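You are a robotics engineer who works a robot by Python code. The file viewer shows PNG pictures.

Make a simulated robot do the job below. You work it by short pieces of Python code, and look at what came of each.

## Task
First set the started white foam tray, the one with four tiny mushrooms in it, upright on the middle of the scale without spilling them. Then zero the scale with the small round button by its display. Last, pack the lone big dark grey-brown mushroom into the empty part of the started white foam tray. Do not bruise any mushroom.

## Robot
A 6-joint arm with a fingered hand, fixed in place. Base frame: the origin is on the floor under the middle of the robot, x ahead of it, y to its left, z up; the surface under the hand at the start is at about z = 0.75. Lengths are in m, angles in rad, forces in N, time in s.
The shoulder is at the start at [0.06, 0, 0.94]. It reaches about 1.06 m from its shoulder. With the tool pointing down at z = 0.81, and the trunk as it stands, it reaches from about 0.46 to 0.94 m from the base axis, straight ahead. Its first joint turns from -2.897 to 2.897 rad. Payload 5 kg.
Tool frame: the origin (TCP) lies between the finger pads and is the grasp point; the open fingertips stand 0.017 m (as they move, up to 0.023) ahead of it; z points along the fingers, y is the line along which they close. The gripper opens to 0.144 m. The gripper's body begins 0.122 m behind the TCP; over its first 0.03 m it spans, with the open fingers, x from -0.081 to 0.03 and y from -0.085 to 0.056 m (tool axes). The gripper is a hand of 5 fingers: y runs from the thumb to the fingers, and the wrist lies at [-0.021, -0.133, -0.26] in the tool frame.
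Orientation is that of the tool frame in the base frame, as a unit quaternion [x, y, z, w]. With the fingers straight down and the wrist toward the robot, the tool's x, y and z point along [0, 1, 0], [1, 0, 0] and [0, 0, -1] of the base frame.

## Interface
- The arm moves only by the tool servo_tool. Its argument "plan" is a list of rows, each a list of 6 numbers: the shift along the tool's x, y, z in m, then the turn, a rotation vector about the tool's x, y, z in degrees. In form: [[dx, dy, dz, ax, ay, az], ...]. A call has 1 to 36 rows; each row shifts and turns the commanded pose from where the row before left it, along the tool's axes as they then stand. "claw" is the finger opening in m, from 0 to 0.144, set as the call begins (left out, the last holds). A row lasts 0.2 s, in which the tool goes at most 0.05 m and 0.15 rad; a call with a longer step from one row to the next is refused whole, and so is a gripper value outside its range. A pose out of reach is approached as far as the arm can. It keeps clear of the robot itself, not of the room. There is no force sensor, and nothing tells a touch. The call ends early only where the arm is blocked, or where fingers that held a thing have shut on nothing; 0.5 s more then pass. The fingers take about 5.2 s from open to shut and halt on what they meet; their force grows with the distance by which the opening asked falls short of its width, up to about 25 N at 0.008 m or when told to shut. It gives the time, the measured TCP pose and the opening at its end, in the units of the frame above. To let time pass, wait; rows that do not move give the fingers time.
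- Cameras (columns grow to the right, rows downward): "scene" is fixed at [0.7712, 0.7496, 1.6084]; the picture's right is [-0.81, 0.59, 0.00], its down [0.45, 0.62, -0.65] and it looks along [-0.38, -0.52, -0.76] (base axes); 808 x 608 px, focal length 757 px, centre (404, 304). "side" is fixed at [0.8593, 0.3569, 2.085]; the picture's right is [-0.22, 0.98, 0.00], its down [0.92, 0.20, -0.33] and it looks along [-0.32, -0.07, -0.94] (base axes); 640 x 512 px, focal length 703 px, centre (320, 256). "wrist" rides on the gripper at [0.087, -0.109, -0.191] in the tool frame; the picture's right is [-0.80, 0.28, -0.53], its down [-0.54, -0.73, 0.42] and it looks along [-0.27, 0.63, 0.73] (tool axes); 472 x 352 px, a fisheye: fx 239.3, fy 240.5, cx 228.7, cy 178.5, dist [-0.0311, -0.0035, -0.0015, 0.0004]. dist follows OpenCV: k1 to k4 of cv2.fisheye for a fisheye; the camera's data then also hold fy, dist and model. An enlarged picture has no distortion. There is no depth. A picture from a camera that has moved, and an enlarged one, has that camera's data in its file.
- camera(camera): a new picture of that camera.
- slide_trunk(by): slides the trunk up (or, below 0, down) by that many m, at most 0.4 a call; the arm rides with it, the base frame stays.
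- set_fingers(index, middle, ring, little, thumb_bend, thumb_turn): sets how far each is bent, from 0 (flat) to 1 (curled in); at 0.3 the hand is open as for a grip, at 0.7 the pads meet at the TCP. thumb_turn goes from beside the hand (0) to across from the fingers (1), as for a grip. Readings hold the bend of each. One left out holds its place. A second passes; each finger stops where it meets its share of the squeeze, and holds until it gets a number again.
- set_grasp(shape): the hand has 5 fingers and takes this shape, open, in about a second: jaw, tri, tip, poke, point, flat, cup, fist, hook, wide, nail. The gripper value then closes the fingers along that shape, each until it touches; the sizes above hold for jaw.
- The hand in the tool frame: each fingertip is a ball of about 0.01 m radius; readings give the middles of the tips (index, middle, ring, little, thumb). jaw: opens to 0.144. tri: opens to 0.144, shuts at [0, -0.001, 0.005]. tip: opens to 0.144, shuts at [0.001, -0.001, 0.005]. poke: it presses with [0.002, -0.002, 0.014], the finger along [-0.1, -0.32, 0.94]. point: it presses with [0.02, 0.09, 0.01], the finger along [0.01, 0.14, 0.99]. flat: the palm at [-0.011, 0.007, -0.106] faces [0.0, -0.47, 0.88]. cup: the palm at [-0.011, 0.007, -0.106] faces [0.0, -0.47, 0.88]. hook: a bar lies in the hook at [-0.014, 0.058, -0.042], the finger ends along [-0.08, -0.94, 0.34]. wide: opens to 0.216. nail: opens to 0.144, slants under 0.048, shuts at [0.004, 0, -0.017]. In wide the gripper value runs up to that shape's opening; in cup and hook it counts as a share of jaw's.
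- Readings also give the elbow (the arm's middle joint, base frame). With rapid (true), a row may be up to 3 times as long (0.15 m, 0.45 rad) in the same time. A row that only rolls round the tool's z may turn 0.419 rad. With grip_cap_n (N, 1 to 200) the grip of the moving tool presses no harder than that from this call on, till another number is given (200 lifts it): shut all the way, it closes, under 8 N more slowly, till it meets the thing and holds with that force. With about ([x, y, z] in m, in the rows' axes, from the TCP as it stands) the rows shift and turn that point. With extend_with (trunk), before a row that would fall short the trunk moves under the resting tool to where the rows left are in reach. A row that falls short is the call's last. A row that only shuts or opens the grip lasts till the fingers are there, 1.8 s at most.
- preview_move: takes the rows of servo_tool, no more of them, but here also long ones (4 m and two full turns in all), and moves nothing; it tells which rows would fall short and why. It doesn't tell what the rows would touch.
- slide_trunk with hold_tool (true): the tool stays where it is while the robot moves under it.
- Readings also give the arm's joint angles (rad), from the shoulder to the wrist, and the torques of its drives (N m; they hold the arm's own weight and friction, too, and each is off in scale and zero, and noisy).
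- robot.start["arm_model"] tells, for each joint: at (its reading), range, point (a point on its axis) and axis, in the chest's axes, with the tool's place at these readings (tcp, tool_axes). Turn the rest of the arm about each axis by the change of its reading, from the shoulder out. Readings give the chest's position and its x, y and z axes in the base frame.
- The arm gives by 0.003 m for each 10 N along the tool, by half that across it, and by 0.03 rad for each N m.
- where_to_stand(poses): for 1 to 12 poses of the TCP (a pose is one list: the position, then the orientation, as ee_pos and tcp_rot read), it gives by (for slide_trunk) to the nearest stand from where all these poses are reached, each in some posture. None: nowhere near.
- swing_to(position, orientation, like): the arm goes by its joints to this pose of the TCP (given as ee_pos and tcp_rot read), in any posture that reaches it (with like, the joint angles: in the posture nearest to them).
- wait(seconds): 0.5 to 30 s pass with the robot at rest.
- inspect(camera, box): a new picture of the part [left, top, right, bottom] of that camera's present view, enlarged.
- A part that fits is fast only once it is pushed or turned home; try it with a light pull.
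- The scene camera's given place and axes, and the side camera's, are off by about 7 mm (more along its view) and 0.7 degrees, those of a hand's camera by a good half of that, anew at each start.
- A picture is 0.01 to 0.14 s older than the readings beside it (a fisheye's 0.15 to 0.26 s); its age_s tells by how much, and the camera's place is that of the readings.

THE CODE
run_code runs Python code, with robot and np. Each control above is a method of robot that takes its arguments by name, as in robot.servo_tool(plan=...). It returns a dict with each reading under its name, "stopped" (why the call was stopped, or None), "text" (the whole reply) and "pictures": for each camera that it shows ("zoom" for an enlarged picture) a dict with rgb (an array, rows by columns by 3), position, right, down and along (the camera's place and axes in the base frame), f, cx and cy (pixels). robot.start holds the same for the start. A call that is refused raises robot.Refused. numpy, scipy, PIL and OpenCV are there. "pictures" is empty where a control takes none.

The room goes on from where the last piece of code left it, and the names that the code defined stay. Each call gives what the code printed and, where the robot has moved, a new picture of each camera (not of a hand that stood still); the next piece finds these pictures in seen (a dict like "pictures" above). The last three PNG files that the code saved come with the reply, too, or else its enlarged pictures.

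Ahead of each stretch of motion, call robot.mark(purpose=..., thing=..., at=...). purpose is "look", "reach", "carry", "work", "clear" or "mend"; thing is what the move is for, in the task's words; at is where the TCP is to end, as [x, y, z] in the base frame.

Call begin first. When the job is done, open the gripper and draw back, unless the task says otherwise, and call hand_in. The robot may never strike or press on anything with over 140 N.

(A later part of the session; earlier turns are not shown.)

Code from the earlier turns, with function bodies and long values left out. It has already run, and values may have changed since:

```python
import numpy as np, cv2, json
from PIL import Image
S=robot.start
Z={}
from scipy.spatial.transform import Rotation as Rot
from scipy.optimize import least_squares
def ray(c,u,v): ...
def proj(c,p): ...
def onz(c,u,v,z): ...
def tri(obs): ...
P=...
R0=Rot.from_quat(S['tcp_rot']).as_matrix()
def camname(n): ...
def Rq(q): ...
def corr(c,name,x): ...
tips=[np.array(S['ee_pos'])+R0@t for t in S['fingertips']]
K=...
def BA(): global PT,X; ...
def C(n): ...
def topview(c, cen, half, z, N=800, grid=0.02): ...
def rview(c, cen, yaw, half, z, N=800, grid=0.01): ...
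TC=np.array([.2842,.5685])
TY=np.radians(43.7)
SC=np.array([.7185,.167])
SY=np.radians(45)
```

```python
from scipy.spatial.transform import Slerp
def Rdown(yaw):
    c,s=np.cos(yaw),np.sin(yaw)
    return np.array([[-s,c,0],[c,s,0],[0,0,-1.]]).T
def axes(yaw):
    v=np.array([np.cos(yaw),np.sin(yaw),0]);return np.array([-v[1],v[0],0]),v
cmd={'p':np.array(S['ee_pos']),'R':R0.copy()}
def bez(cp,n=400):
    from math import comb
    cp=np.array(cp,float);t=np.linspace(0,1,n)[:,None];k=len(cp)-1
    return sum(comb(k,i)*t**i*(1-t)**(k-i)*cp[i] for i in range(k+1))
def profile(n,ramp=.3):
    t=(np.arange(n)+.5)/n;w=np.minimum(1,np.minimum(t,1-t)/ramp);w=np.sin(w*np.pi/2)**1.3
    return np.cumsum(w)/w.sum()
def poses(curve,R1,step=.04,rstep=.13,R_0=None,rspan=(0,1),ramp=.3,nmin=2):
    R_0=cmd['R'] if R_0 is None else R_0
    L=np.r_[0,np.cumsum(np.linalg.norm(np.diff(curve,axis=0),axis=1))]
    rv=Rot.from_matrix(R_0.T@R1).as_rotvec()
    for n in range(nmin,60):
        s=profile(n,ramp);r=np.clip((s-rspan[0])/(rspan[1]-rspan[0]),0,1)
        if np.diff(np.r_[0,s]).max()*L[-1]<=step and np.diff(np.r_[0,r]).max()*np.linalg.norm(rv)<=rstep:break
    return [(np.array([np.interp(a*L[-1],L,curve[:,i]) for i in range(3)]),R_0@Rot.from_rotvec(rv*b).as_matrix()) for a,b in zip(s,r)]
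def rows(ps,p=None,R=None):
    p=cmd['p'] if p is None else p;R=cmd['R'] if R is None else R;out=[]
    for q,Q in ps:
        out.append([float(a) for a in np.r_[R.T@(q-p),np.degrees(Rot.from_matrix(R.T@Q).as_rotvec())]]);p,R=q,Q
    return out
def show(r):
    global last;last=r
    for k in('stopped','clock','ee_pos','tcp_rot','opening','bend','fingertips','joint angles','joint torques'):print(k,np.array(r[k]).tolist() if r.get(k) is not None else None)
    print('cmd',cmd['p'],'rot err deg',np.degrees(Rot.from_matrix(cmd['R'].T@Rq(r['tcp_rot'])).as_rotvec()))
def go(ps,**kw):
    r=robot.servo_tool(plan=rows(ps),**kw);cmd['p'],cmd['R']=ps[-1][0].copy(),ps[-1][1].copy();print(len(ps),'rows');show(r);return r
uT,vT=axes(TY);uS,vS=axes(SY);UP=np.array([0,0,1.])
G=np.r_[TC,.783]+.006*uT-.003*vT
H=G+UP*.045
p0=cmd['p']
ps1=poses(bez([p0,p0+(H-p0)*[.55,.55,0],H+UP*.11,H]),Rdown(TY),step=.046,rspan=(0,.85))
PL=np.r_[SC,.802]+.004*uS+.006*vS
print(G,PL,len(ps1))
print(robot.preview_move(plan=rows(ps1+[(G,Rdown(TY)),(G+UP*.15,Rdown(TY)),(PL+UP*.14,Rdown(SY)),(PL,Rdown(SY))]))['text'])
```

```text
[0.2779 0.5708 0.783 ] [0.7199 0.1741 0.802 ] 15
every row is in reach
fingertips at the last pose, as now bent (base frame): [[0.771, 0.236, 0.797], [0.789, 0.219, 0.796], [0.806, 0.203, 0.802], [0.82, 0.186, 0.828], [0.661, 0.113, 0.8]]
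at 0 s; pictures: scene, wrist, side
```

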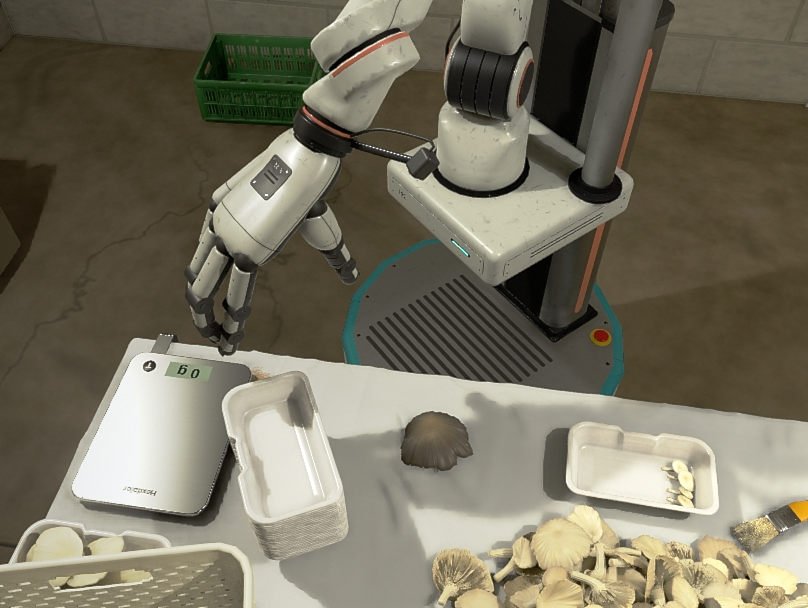

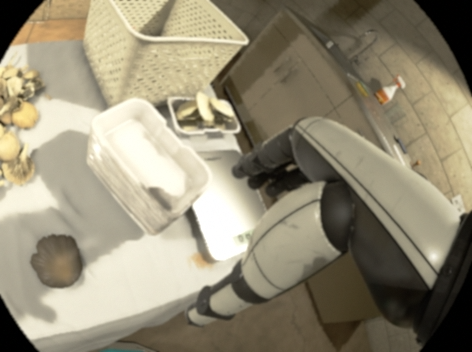

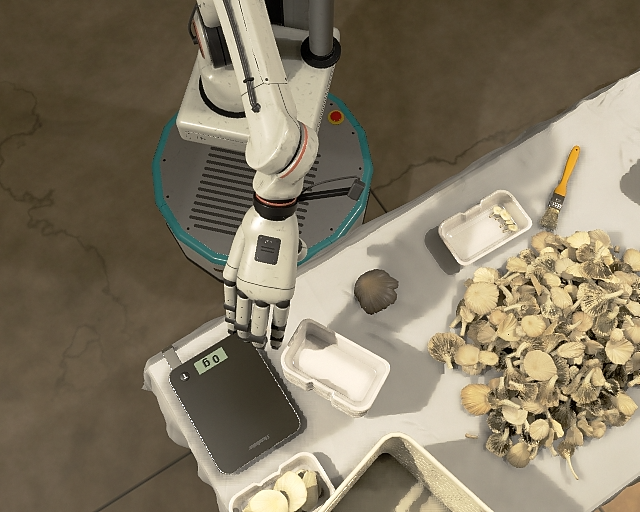

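```python
robot.mark(purpose='reach',thing='started white foam tray',at=G.tolist())
r=robot.set_grasp(shape='tri');show(r)
r=go(ps1,claw=0.116)
```

```text
stopped None
clock 0.9
ee_pos [0.5491, 0.2265, 0.9471]
tcp_rot [0.707, 0.707, 0.0, 0.0]
opening 0.1422
bend [0.31, 0.3, 0.94, 0.92, 0.31, 0.97]
fingertips [[0.0119, 0.0806, 0.0047], [-0.0132, 0.0818, 0.0062], [-0.0358, -0.0095, -0.0754], [-0.0522, -0.014, -0.0792], [0.0007, -0.0828, 0.0033]]
joint angles [-0.52, -0.089, 0.0, 1.969, -0.686, 0.859, 0.555]
joint torques [0.88, -16.64, 0.17, -14.86, -1.15, -1.74, 0.02]
cmd [0.5491 0.2268 0.9467] rot err deg [ 0.     -0.1621  0.    ]
15 rows
stopped None
clock 5.0
ee_pos [0.2769, 0.5695, 0.8276]
tcp_rot [0.394, 0.919, -0.003, 0.002]
opening 0.1165
bend [0.38, 0.38, 0.95, 0.96, 0.37, 0.98]
fingertips [[0.0123, 0.0677, 0.0052], [-0.0137, 0.0679, 0.0067], [-0.0349, -0.0106, -0.0782], [-0.0512, -0.0127, -0.0867], [-0.0001, -0.0687, 0.0052]]
joint angles [-1.286, 0.211, 0.0, 1.927, -0.81, 0.606, 0.864]
joint torques [0.44, -22.12, 0.29, -13.62, -1.14, -1.14, 0.04]
cmd [0.2779 0.5708 0.828 ] rot err deg [ 0.226  -0.3459  0.1122]
at 5 s; pictures: scene, wrist, side
```

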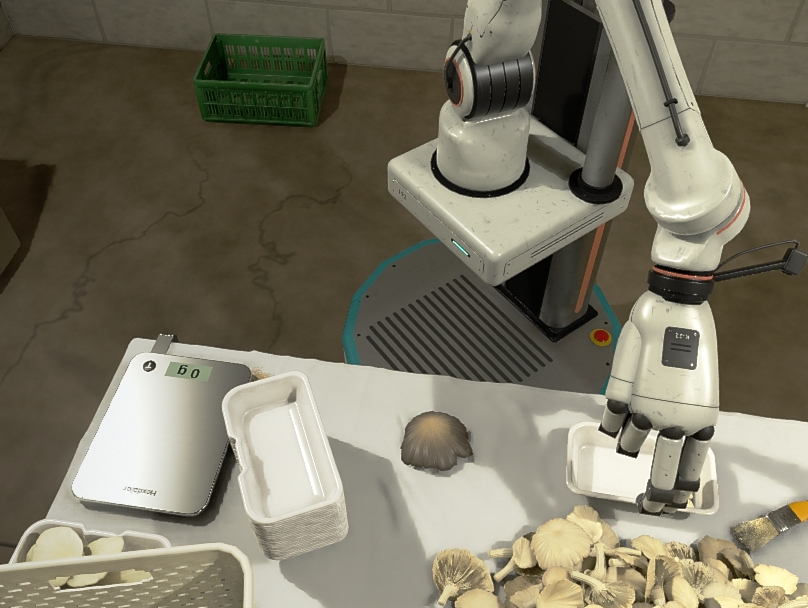

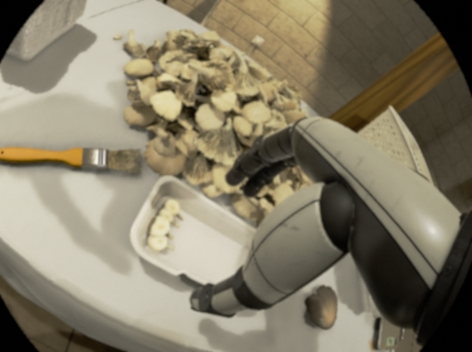

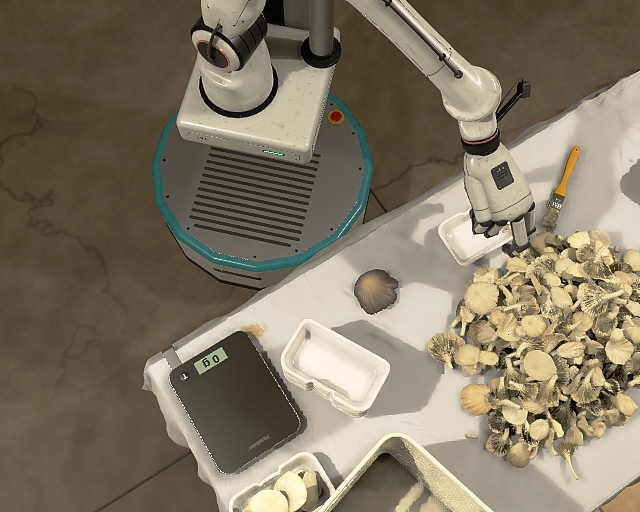

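```python
def snap(n,box):
    Z[n]=robot.inspect(camera=camname(n),box=box)['pictures']['zoom'];Z[n]['Rt']=Rq(last['tcp_rot']);return Z[n]
def tipsW(r=None):
    r=r or last;return [np.array(r['ee_pos'])+Rq(r['tcp_rot'])@t for t in r['fingertips']]
def rrect(cen,yaw,hu,hv,rad,z):
    u,v=axes(yaw);pts=[]
    for k,(su,sv) in enumerate([(1,1),(-1,1),(-1,-1),(1,-1)]):
        for a in np.linspace(0,np.pi/2,8)+k*np.pi/2:
            pts.append(np.r_[cen[:2],z]+u*(su*(hu-rad)+rad*np.cos(a))+v*(sv*(hv-rad)+rad*np.sin(a)))
    return pts
def overlay(n,curves=(),balls=(),sc=1):
    c=C(n);im=cv2.resize(np.ascontiguousarray(c['rgb']),None,fx=sc,fy=sc,interpolation=cv2.INTER_CUBIC)
    for cu in curves: cv2.polylines(im,[np.round([proj(c,p)*sc for p in cu]).astype('i4')],True,(255,0,0),1)
    for p in balls:
        cv2.circle(im,tuple(int(a) for a in np.round(proj(c,p)*sc)),int(sc*c['f']*.01/((p-c['position'])@c['along'])),(0,255,0),1)
    return im
TC2=np.r_[TC,0]-.0028*vT
snap('w_t1',[110,140,290,320]);snap('s_t1',[560,400,740,540]);snap('w_m1',[285,272,355,342]);snap('d_t1',[435,170,565,280])
rim=rrect(TC2,TY,.088,.0513,.022,.788)
Image.fromarray(overlay('w_t1',[rim],tipsW(),2)).save('a.png')
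Image.fromarray(np.hstack([overlay('s_t1',[rim],tipsW()),cv2.resize(overlay('d_t1',[rim],tipsW()),(760,608))])).save('b.png')
Image.fromarray(overlay('w_m1',sc=2)).save('c.png')
for t in tipsW(): print((t-TC2)@uT,(t-TC2)@vT,t[2])
```

```text
0.01790137423414935 0.06591596872114192 0.8220591758434103
-0.008107546308975078 0.06605942323603553 0.8207154969444195
-0.02864018584541652 -0.012145684568068386 0.906050553205109
-0.04488443507084108 -0.014243817716271506 0.9146570742441064
0.00577042058413065 -0.07050684912533575 0.8226713313529571
at 5 s; pictures: a.png, b.png, c.png
```

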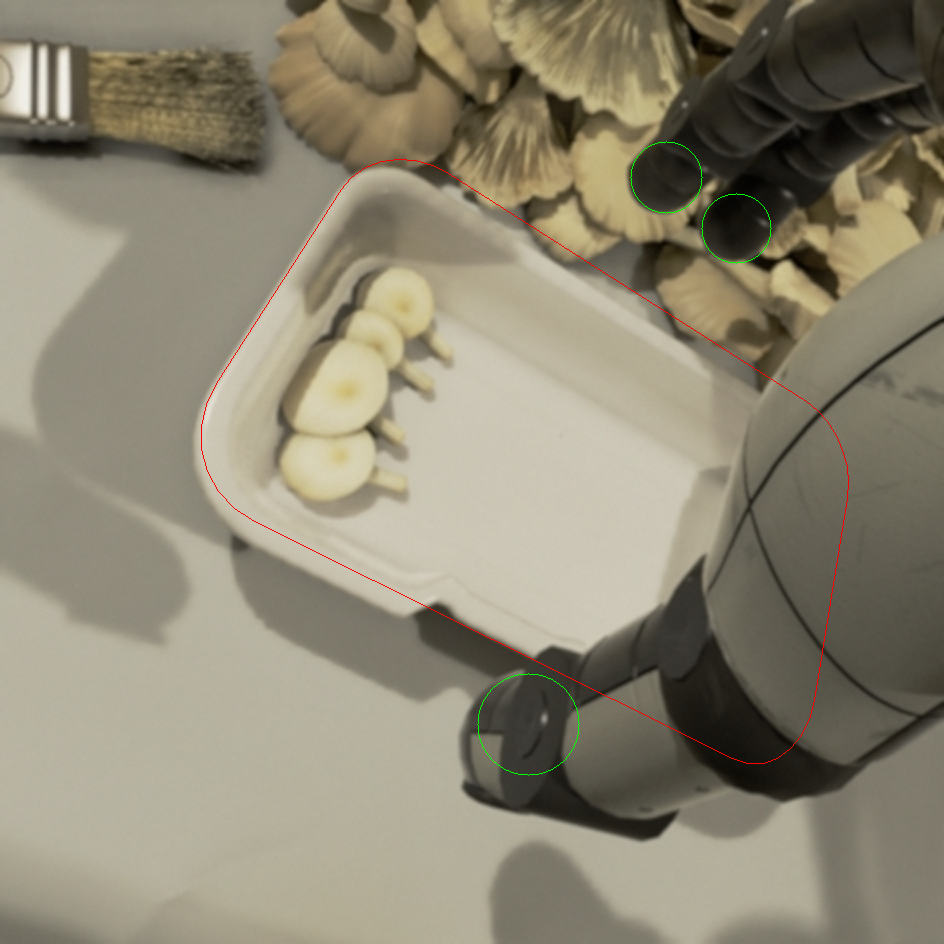

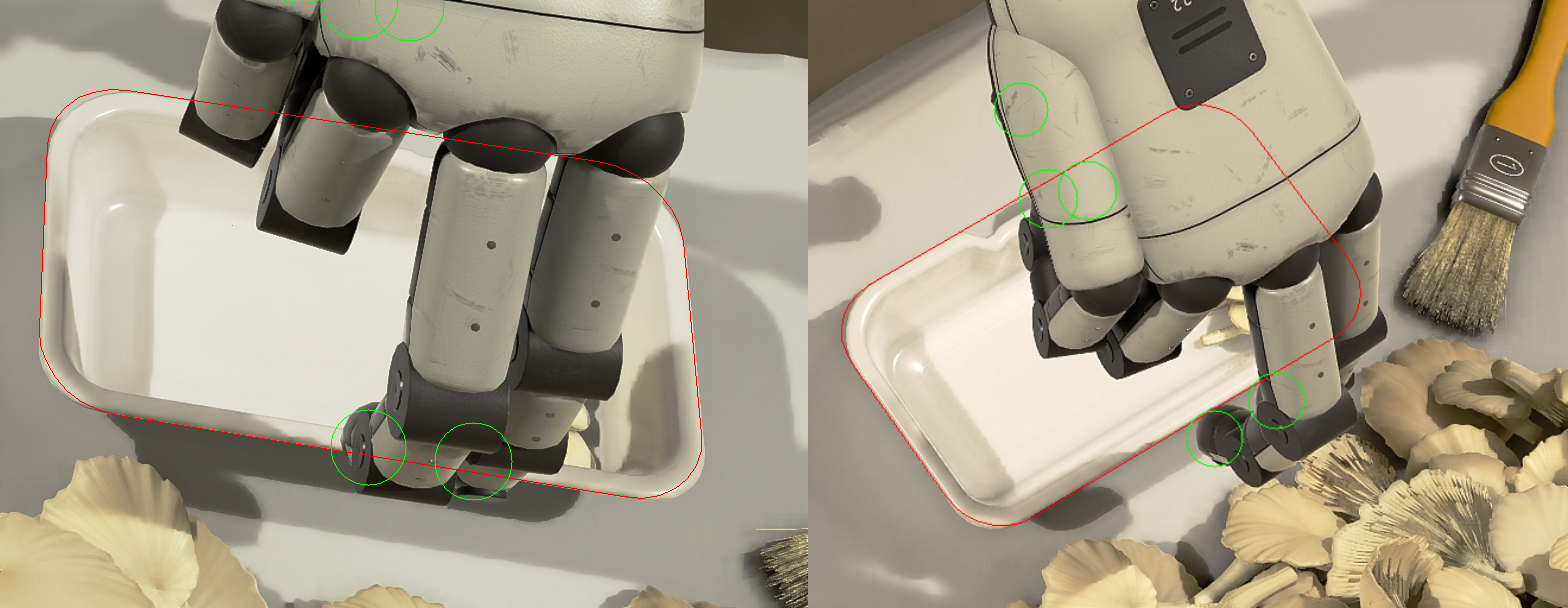

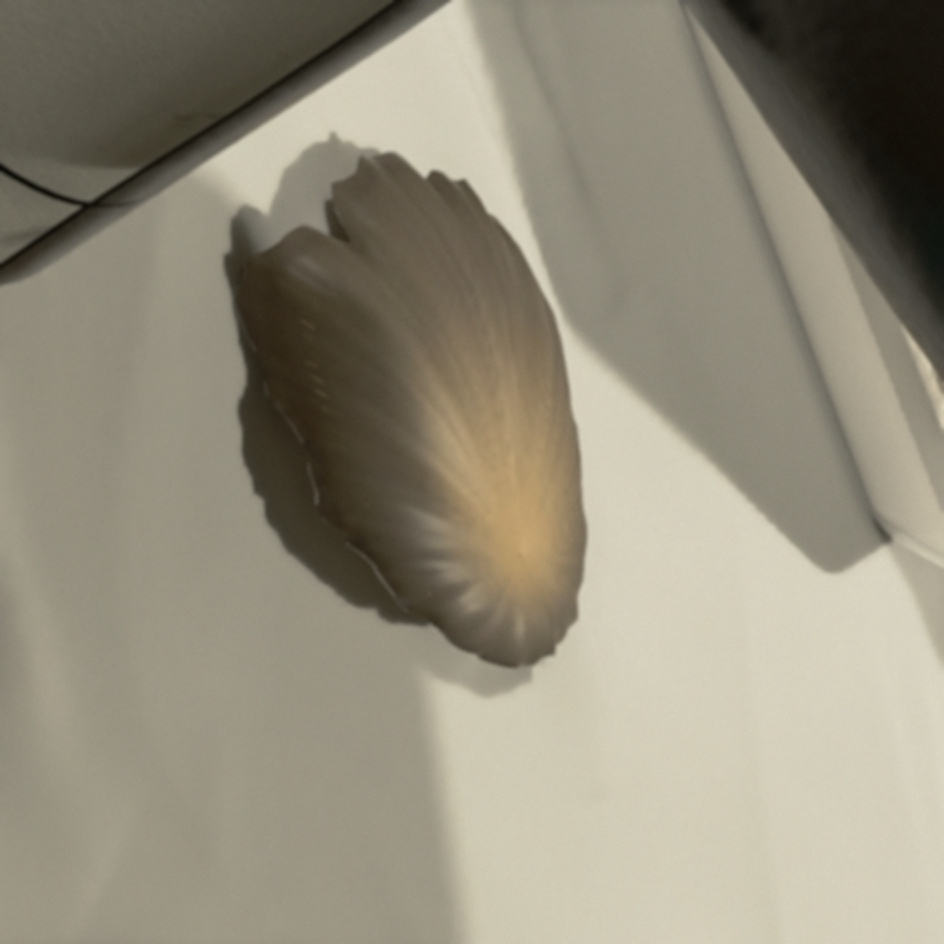

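```python
P['stem1'].append(('w_t1',203.5,242.5));P['stem4'].append(('w_t1',225,180));P['cap2'].append(('w_t1',173,195));P['tn2'].append(('w_t1',202.5,307))
P['notchM'].append(('w_m1',174.5,121.5));P['apex']=[('s_mush',363,188),('w_m1',261.5,276.5)]
t=tipsW()
K+= [(t[0],('w_t1',333,89),.0015),(t[1],('w_t1',368,114),.0015),(t[1],('d_t1',348.6,364.6),.002),(t[1],('s_t1',378,442),.002)]
Xold=X.copy();BA()
Image.fromarray(np.hstack([rview(C(n),TC2,TY,.11,PT['tn2'][2]-.0005,N=660) for n in('s_tray','d_tray','w_t1')])).save('a.png')
```

```text
[[-0.0048 -0.     -0.0021  0.0021 -0.0064 -0.0001]
 [-0.0037  0.0085 -0.0051 -0.0041 -0.0001  0.0043]
 [ 0.0022  0.0061  0.002   0.0007  0.004  -0.0013]] 27.7754285321335
button [0.6974 0.0657 0.7705] [0.0002, 0.0002]
disp1 [0.6708 0.0747 0.7685] [0.0007, 0.0007]
disp2 [0.6285 0.1178 0.7686] [0.0003, 0.0004, 0.0002]
disp3 [0.6455 0.1347 0.7684] [0.0011, 0.0009, 0.0003]
disp4 [0.688  0.0919 0.7685] [0.0, 0.0]
notchM [0.4439 0.4144 0.7615] [0.0002, 0.0004, 0.0002, 0.0001]
tipM [0.4226 0.4212 0.7528] [0.0002, 0.0003, 0.0003]
crackM [0.4861 0.4004 0.7605] [0.0002, 0.0005, 0.0005]
stem1 [0.2488 0.5763 0.7561] [0.0002, 0.0003, 0.0001]
stem4 [0.2735 0.6062 0.7543] [0.0004, 0.0005, 0.0008]
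cap2 [0.2385 0.6041 0.7632] [0.0007, 0.0006, 0.0001]
tn1 [0.2647 0.5111 0.7858] [0.0001, 0.0001]
tn2 [0.2278 0.5484 0.783 ] [0.0005, 0.0006, 0.0001]
sn1 [0.6754 0.295  0.8787] [0.0, 0.0007, 0.0007]
sn2 [0.6904 0.3441 0.8787] [0.0006, 0.0025, 0.002]
apex [0.4433 0.3581 0.7682] [0.0001, 0.0001]
s_hand [270.059  532.2116] 266 530
s_hand [675.9055 290.9757] 670 289
d_hand [259.4382 286.01  ] 257 289
w_scale [284.0376 115.2453] 283 116
w_scale [338.2711 153.2539] 336 152
w_scale [397.1523 177.5985] 398 177
w_t1 [332.4175  88.8457] 333 89
w_t1 [367.7591 114.8298] 368 114
d_t1 [350.4265 366.5508] 348.6 364.6
s_t1 [380.2906 447.067 ] 378 442
at 5 s; pictures: a.png
```

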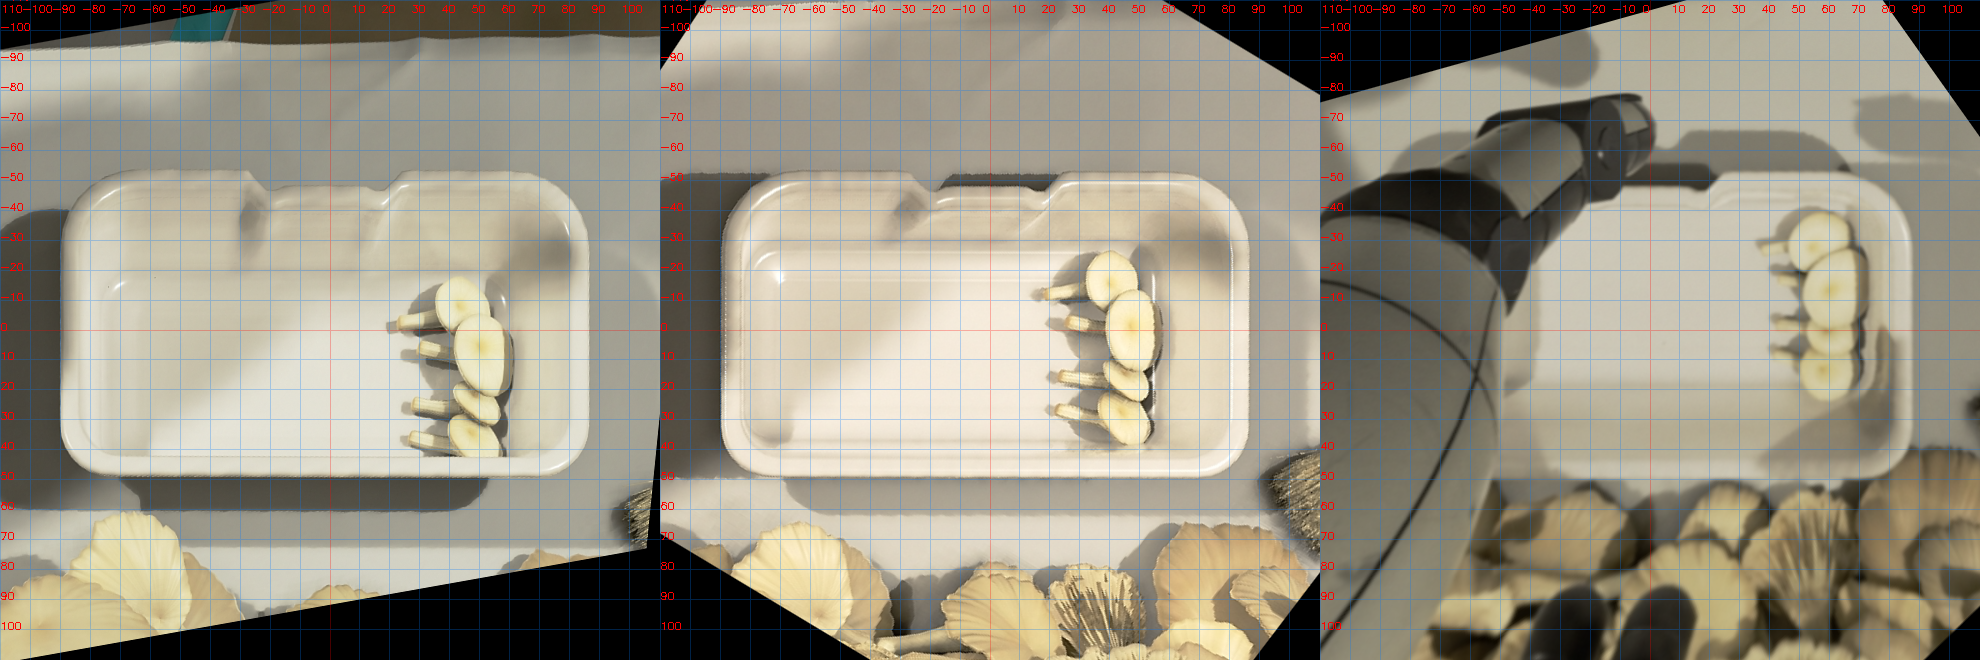

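```python
G=np.r_[cmd['p'][:2],.780]
r=go(poses(bez([cmd['p'],G]),Rdown(TY),step=.016))
print([np.round([(t-TC2)@uT,(t-TC2)@vT,t[2]],4) for t in tipsW()])
r=go([(cmd['p'],cmd['R'])],claw=0.0,grip_cap_n=4)
print([np.round([(t-TC2)@uT,(t-TC2)@vT,t[2]],4) for t in tipsW()])
TC3=TC2-.0016*uT-.0015*vT
rim=rrect(TC3,TY,.088,.051,.022,.7825)
snap('w_t2',[100,120,300,320]);snap('s_t2',[550,400,750,550]);snap('d_t2',[425,175,555,285])
Image.fromarray(overlay('w_t2',[rim],tipsW(),2)).save('a.png')
Image.fromarray(np.hstack([overlay('s_t2',[rim],tipsW()),cv2.resize(overlay('d_t2',[rim],tipsW()),(760,608))])).save('b.png')
```

```text
4 rows
stopped None
clock 6.2
ee_pos [0.2778, 0.5681, 0.7785]
tcp_rot [0.394, 0.919, -0.003, 0.002]
opening 0.1165
bend [0.38, 0.38, 0.95, 0.96, 0.37, 0.98]
fingertips [[0.0123, 0.0677, 0.0052], [-0.0137, 0.0679, 0.0067], [-0.0349, -0.0106, -0.0782], [-0.0512, -0.0127, -0.0867], [-0.0001, -0.0687, 0.0052]]
joint angles [-1.285, 0.284, 0.0, 1.965, -0.922, 0.508, 1.045]
joint torques [0.47, -24.06, 0.21, -12.94, -1.11, -0.85, 0.08]
cmd [0.2779 0.5708 0.78  ] rot err deg [ 0.226  -0.3459  0.1122]
[array([0.0163, 0.0656, 0.773 ]), array([-0.0097,  0.0657,  0.7716]), array([-0.0303, -0.0125,  0.857 ]), array([-0.0465, -0.0146,  0.8656]), array([ 0.0041, -0.0708,  0.7736])]
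1 rows
stopped None
clock 8.5
ee_pos [0.2778, 0.5685, 0.7805]
tcp_rot [0.394, 0.919, -0.002, 0.002]
opening 0.0883
bend [0.47, 0.5, 0.98, 0.99, 0.42, 0.99]
fingertips [[0.0117, 0.0516, 0.0058], [-0.0116, 0.0459, 0.0061], [-0.0344, -0.01, -0.0848], [-0.0507, -0.0108, -0.0946], [0.0001, -0.0644, 0.0045]]
joint angles [-1.285, 0.281, 0.0, 1.967, -0.923, 0.508, 1.045]
joint torques [0.74, -23.53, 0.33, -12.85, -1.04, -0.88, 0.05]
cmd [0.2779 0.5708 0.78  ] rot err deg [ 0.1206 -0.3009  0.1122]
[array([0.016 , 0.0498, 0.7745]), array([-0.0073,  0.044 ,  0.7744]), array([-0.0295, -0.0117,  0.8655]), array([-0.0458, -0.0125,  0.8754]), array([ 0.0046, -0.0662,  0.7761])]
at 8 s; pictures: scene, wrist, side, a.png, b.png
```

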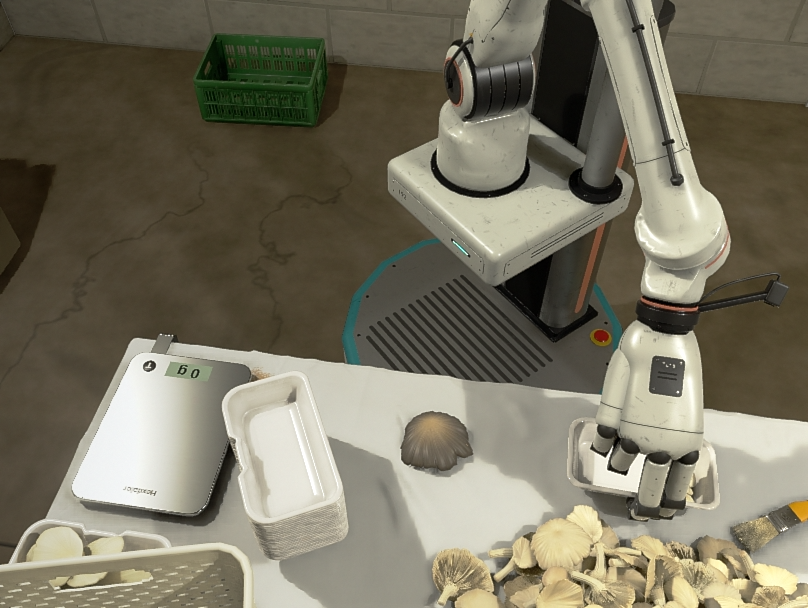

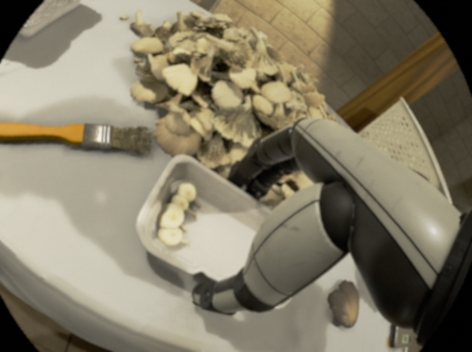

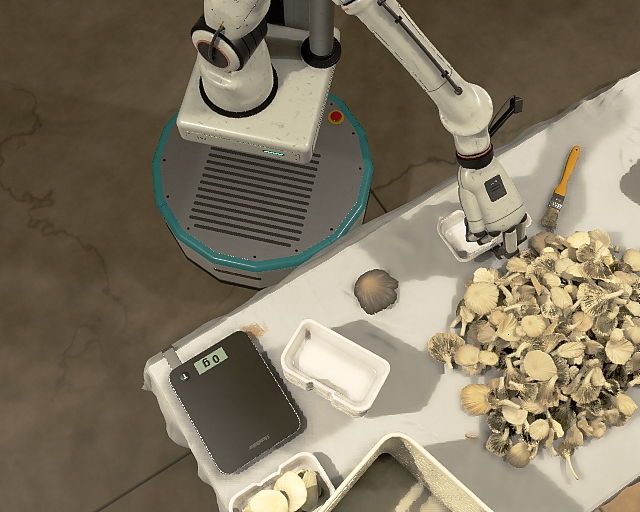

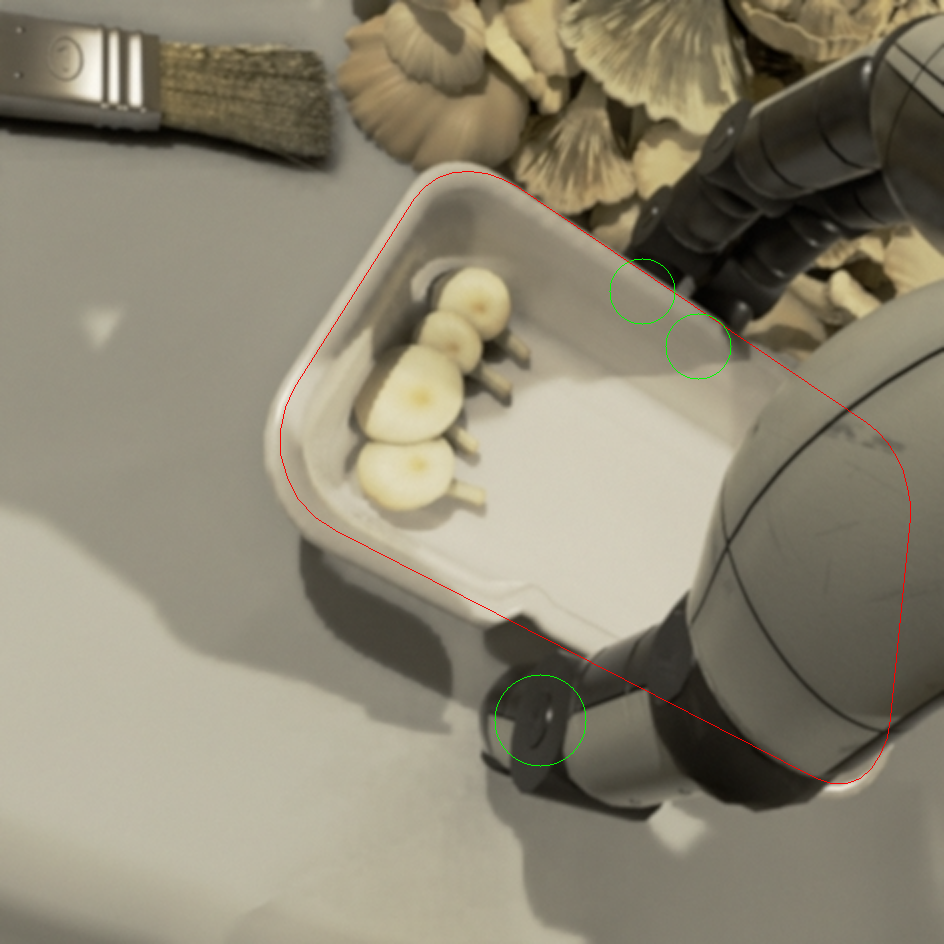

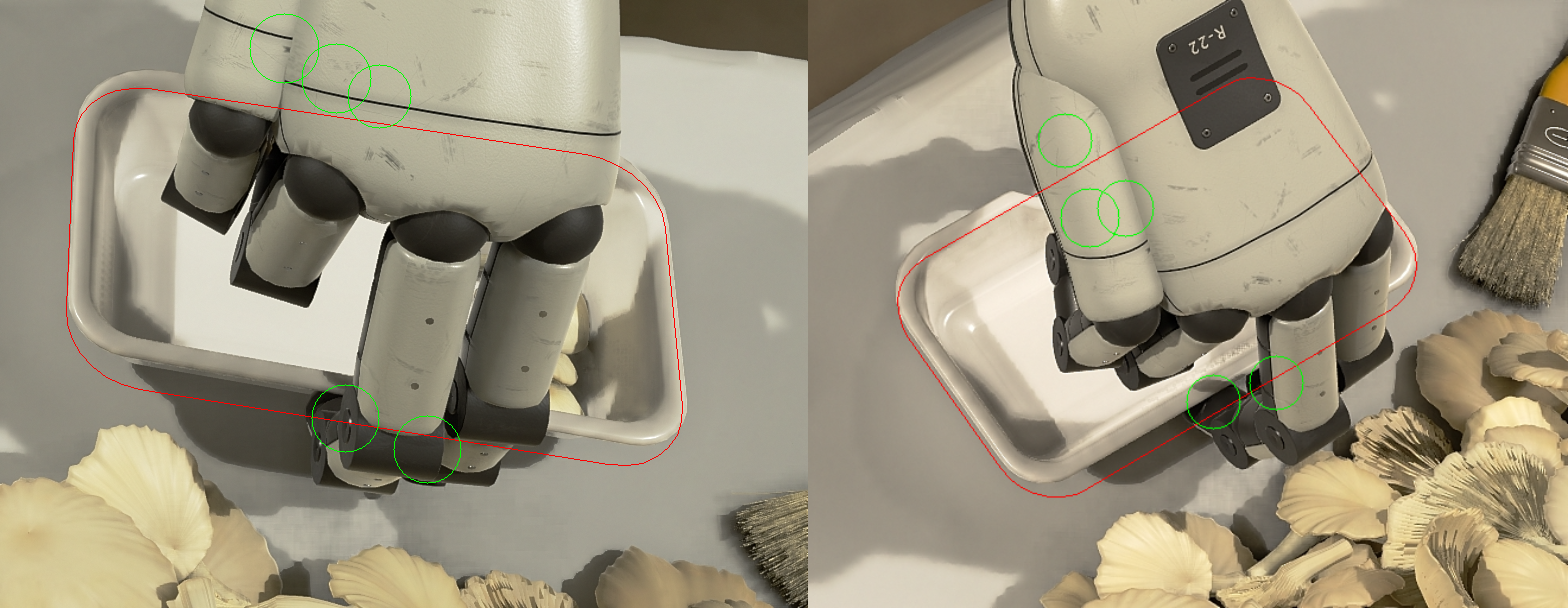

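```python
def sd_rr(a,b,hu=.088,hv=.051,rad=.022):
    qx,qy=abs(a)-(hu-rad),abs(b)-(hv-rad)
    return np.hypot(max(qx,0),max(qy,0))+min(max(qx,qy),0)-rad
def fit_tray(obs,c0,yaw0):
    u,v=axes(yaw0);B=np.array([v,u,UP]).T
    def res(x):
        R=B@Rot.from_rotvec(x[3:]).as_matrix();out=[]
        for n,pts in obs.items():
            c=C(n)
            for a,b in pts:
                o,d=ray(c,a,b);o=R.T@(o-x[:3]);d=R.T@d;p=o-d*o[2]/d[2];out.append(sd_rr(p[1],p[0])*1000)
        return out
    s=least_squares(res,np.r_[c0,0,0,0],loss='soft_l1',f_scale=.6)
    print('centre',s.x[:3],'rot about v,u,z deg',np.degrees(s.x[3:]),'res',np.round(s.fun,1))
    return s.x[:3],B@Rot.from_rotvec(s.x[3:]).as_matrix()
def rim3(c,R,hu=.088,hv=.051,rad=.022,z=0): return [c+R@p for p in rrect([0,0],0,hu,hv,rad,z)]
obs={'w_t2':np.array([(460,161),(422,170),(280,392),(264,440),(290,520),(380,578),(470,624),(510,183),(600,238),(840,796),(880,775)])/2,
's_t2':[(150,70),(100,83),(75,130),(70,220),(67,300),(85,345),(130,362),(250,381),(550,436),(630,447),(675,430),(686,395),(675,290),(665,190),(640,153)],
'd_t2':(np.array([(1010,191),(930,236),(897,290),(985,440),(1045,483),(1100,461),(1170,421),(1417,255)])-[808,0])*640/760}
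ct,Rt=fit_tray(obs,TC3+UP*.785,TY)
rim=rim3(ct,Rt)
Image.fromarray(overlay('w_t2',[rim],tipsW(),2)).save('a.png')
Image.fromarray(np.hstack([overlay('s_t2',[rim],tipsW()),cv2.resize(overlay('d_t2',[rim],tipsW()),(760,608))])).save('b.png')
print([Rt.T@(t-ct) for t in tipsW()])
snap('w_m2',[310,270,380,340]);Image.fromarray(overlay('w_m2',sc=2)).save('c.png')
```

```text
centre [0.2782 0.5619 0.7857] rot about v,u,z deg [ 0.6448 -0.9049 -0.7713] res [ 2.7  3.3  0.7  0.7  0.8  1.1  0.9 -0.5  1.6 -2.2  0.2  0.3  0.   1.2
  1.1  1.   2.7 -0.5 -1.1  0.5  0.3  0.4 -0.5 -1.2 -0.2  1.9  0.1  0.1
 -1.6  0.2  1.  -0.1  0.   1. ]
[array([ 0.0555,  0.0172, -0.0123]), array([ 0.05  , -0.0061, -0.0121]), array([-0.004 , -0.0281,  0.0802]), array([-0.0044, -0.0442,  0.0902]), array([-0.0603,  0.0043, -0.0087])]
at 8 s; pictures: a.png, b.png, c.png
```

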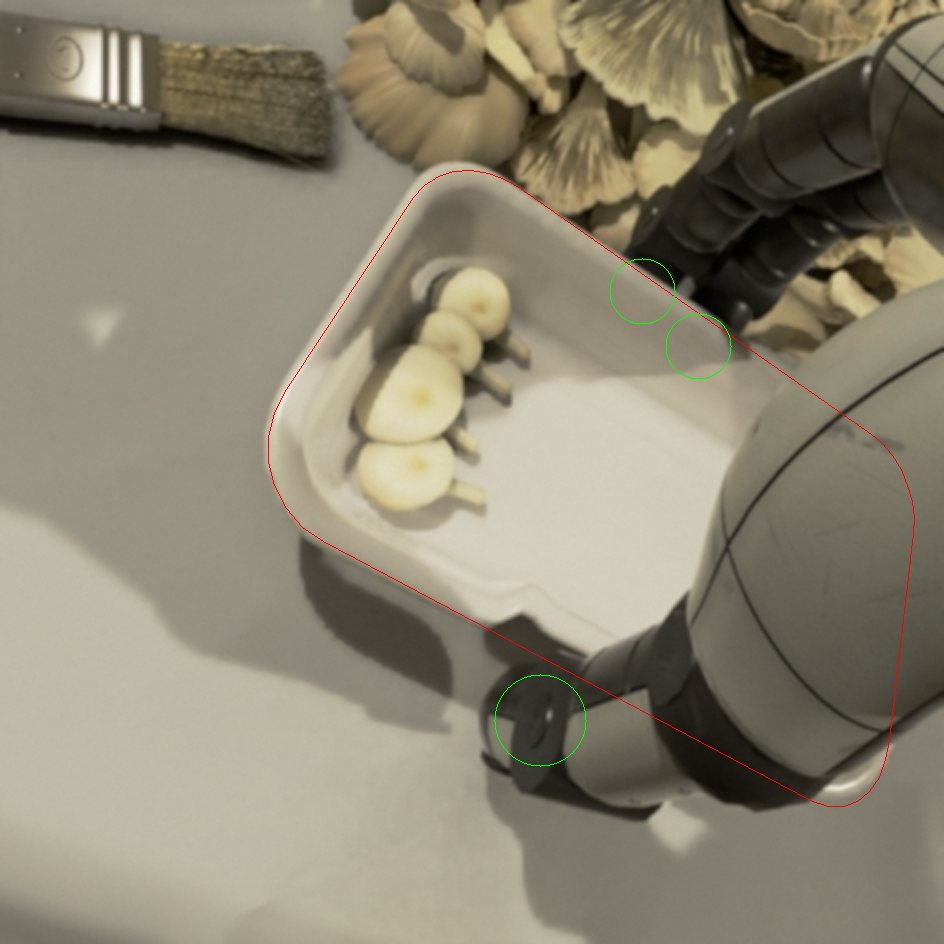

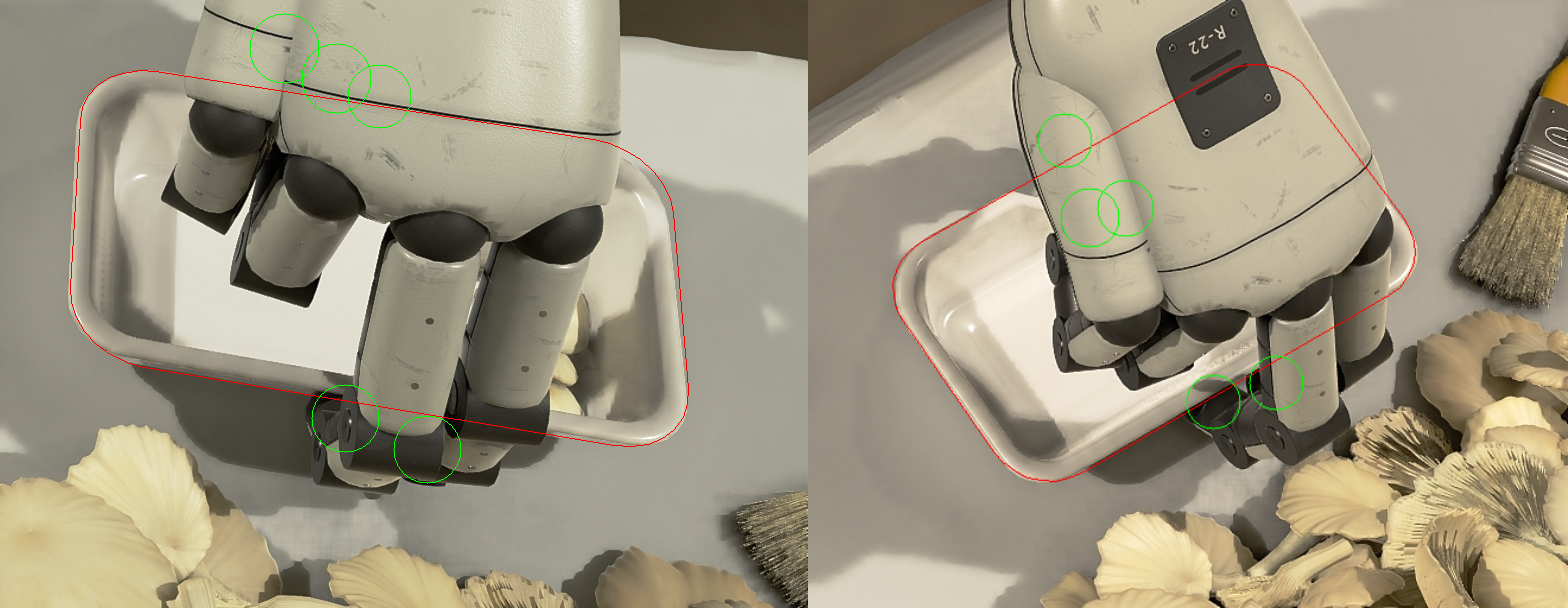

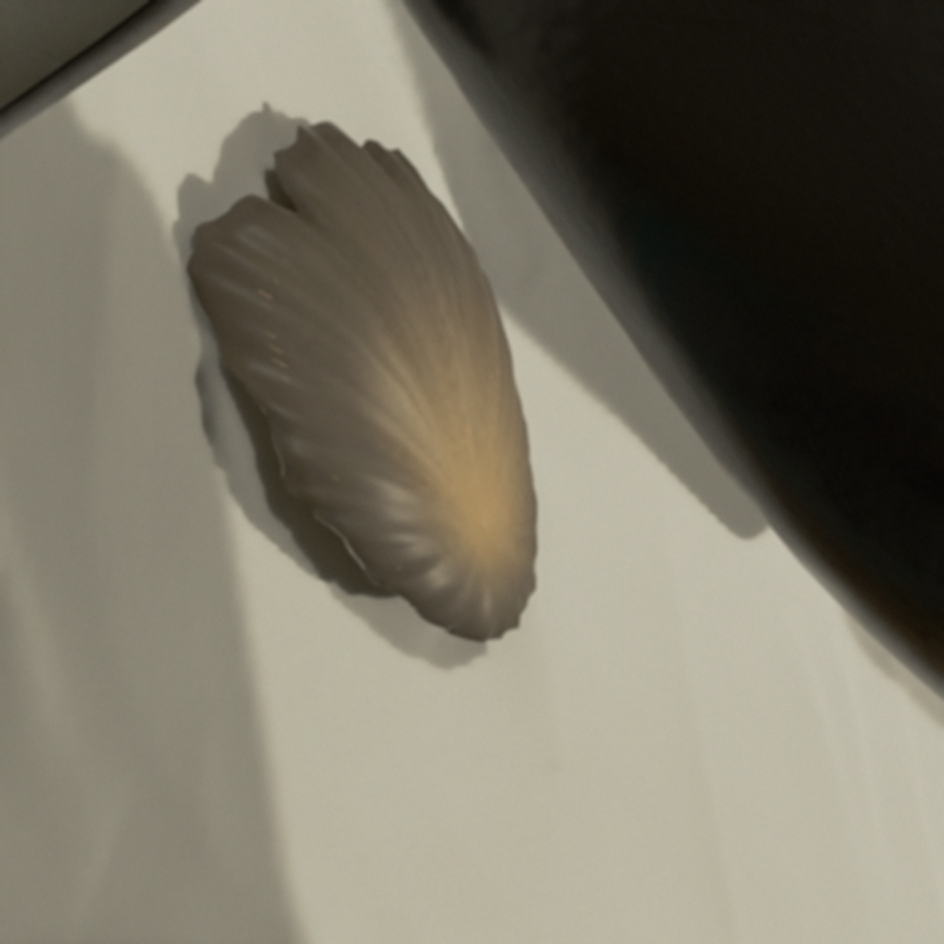

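```python
robot.mark(purpose='carry',thing='started white foam tray',at=[0.724,0.176,0.801])
r=go(poses(bez([cmd['p'],cmd['p']+UP*.05]),cmd['R'],step=.016))
Rg=Rq(r['tcp_rot'])
snap('w_t3',[100,120,300,320]);snap('s_t3',[555,380,755,530]);snap('d_t3',[430,175,560,285])
rim=rim3(ct+UP*.05,Rt)
Image.fromarray(overlay('w_t3',[rim],tipsW(),2)).save('a.png')
Image.fromarray(np.hstack([overlay('s_t3',[rim],tipsW()),cv2.resize(overlay('d_t3',[rim],tipsW()),(760,608))])).save('b.png')
Image.fromarray(np.hstack([rview(C('d_scale'),SC,SY,.16,.7685,grid=.02),rview(C('d_hand'),SC,SY,.16,.8787,grid=.02)])).save('c.png')
```

```text
5 rows
stopped None
clock 9.8
ee_pos [0.2778, 0.5682, 0.8306]
tcp_rot [0.395, 0.919, -0.002, 0.001]
opening 0.0901
bend [0.48, 0.51, 1.0, 1.0, 0.41, 0.99]
fingertips [[0.0124, 0.05, 0.0048], [-0.012, 0.0456, 0.0054], [-0.0363, -0.0071, -0.0876], [-0.0519, -0.0105, -0.0957], [0.0001, -0.0644, 0.0045]]
joint angles [-1.283, 0.208, 0.0, 1.923, -0.803, 0.609, 0.853]
joint torques [0.19, -22.14, 0.25, -13.96, -1.06, -1.19, 0.03]
cmd [0.2779 0.5708 0.83  ] rot err deg [ 0.1656 -0.1954  0.2175]
at 10 s; pictures: scene, wrist, side, a.png, b.png, c.png
```

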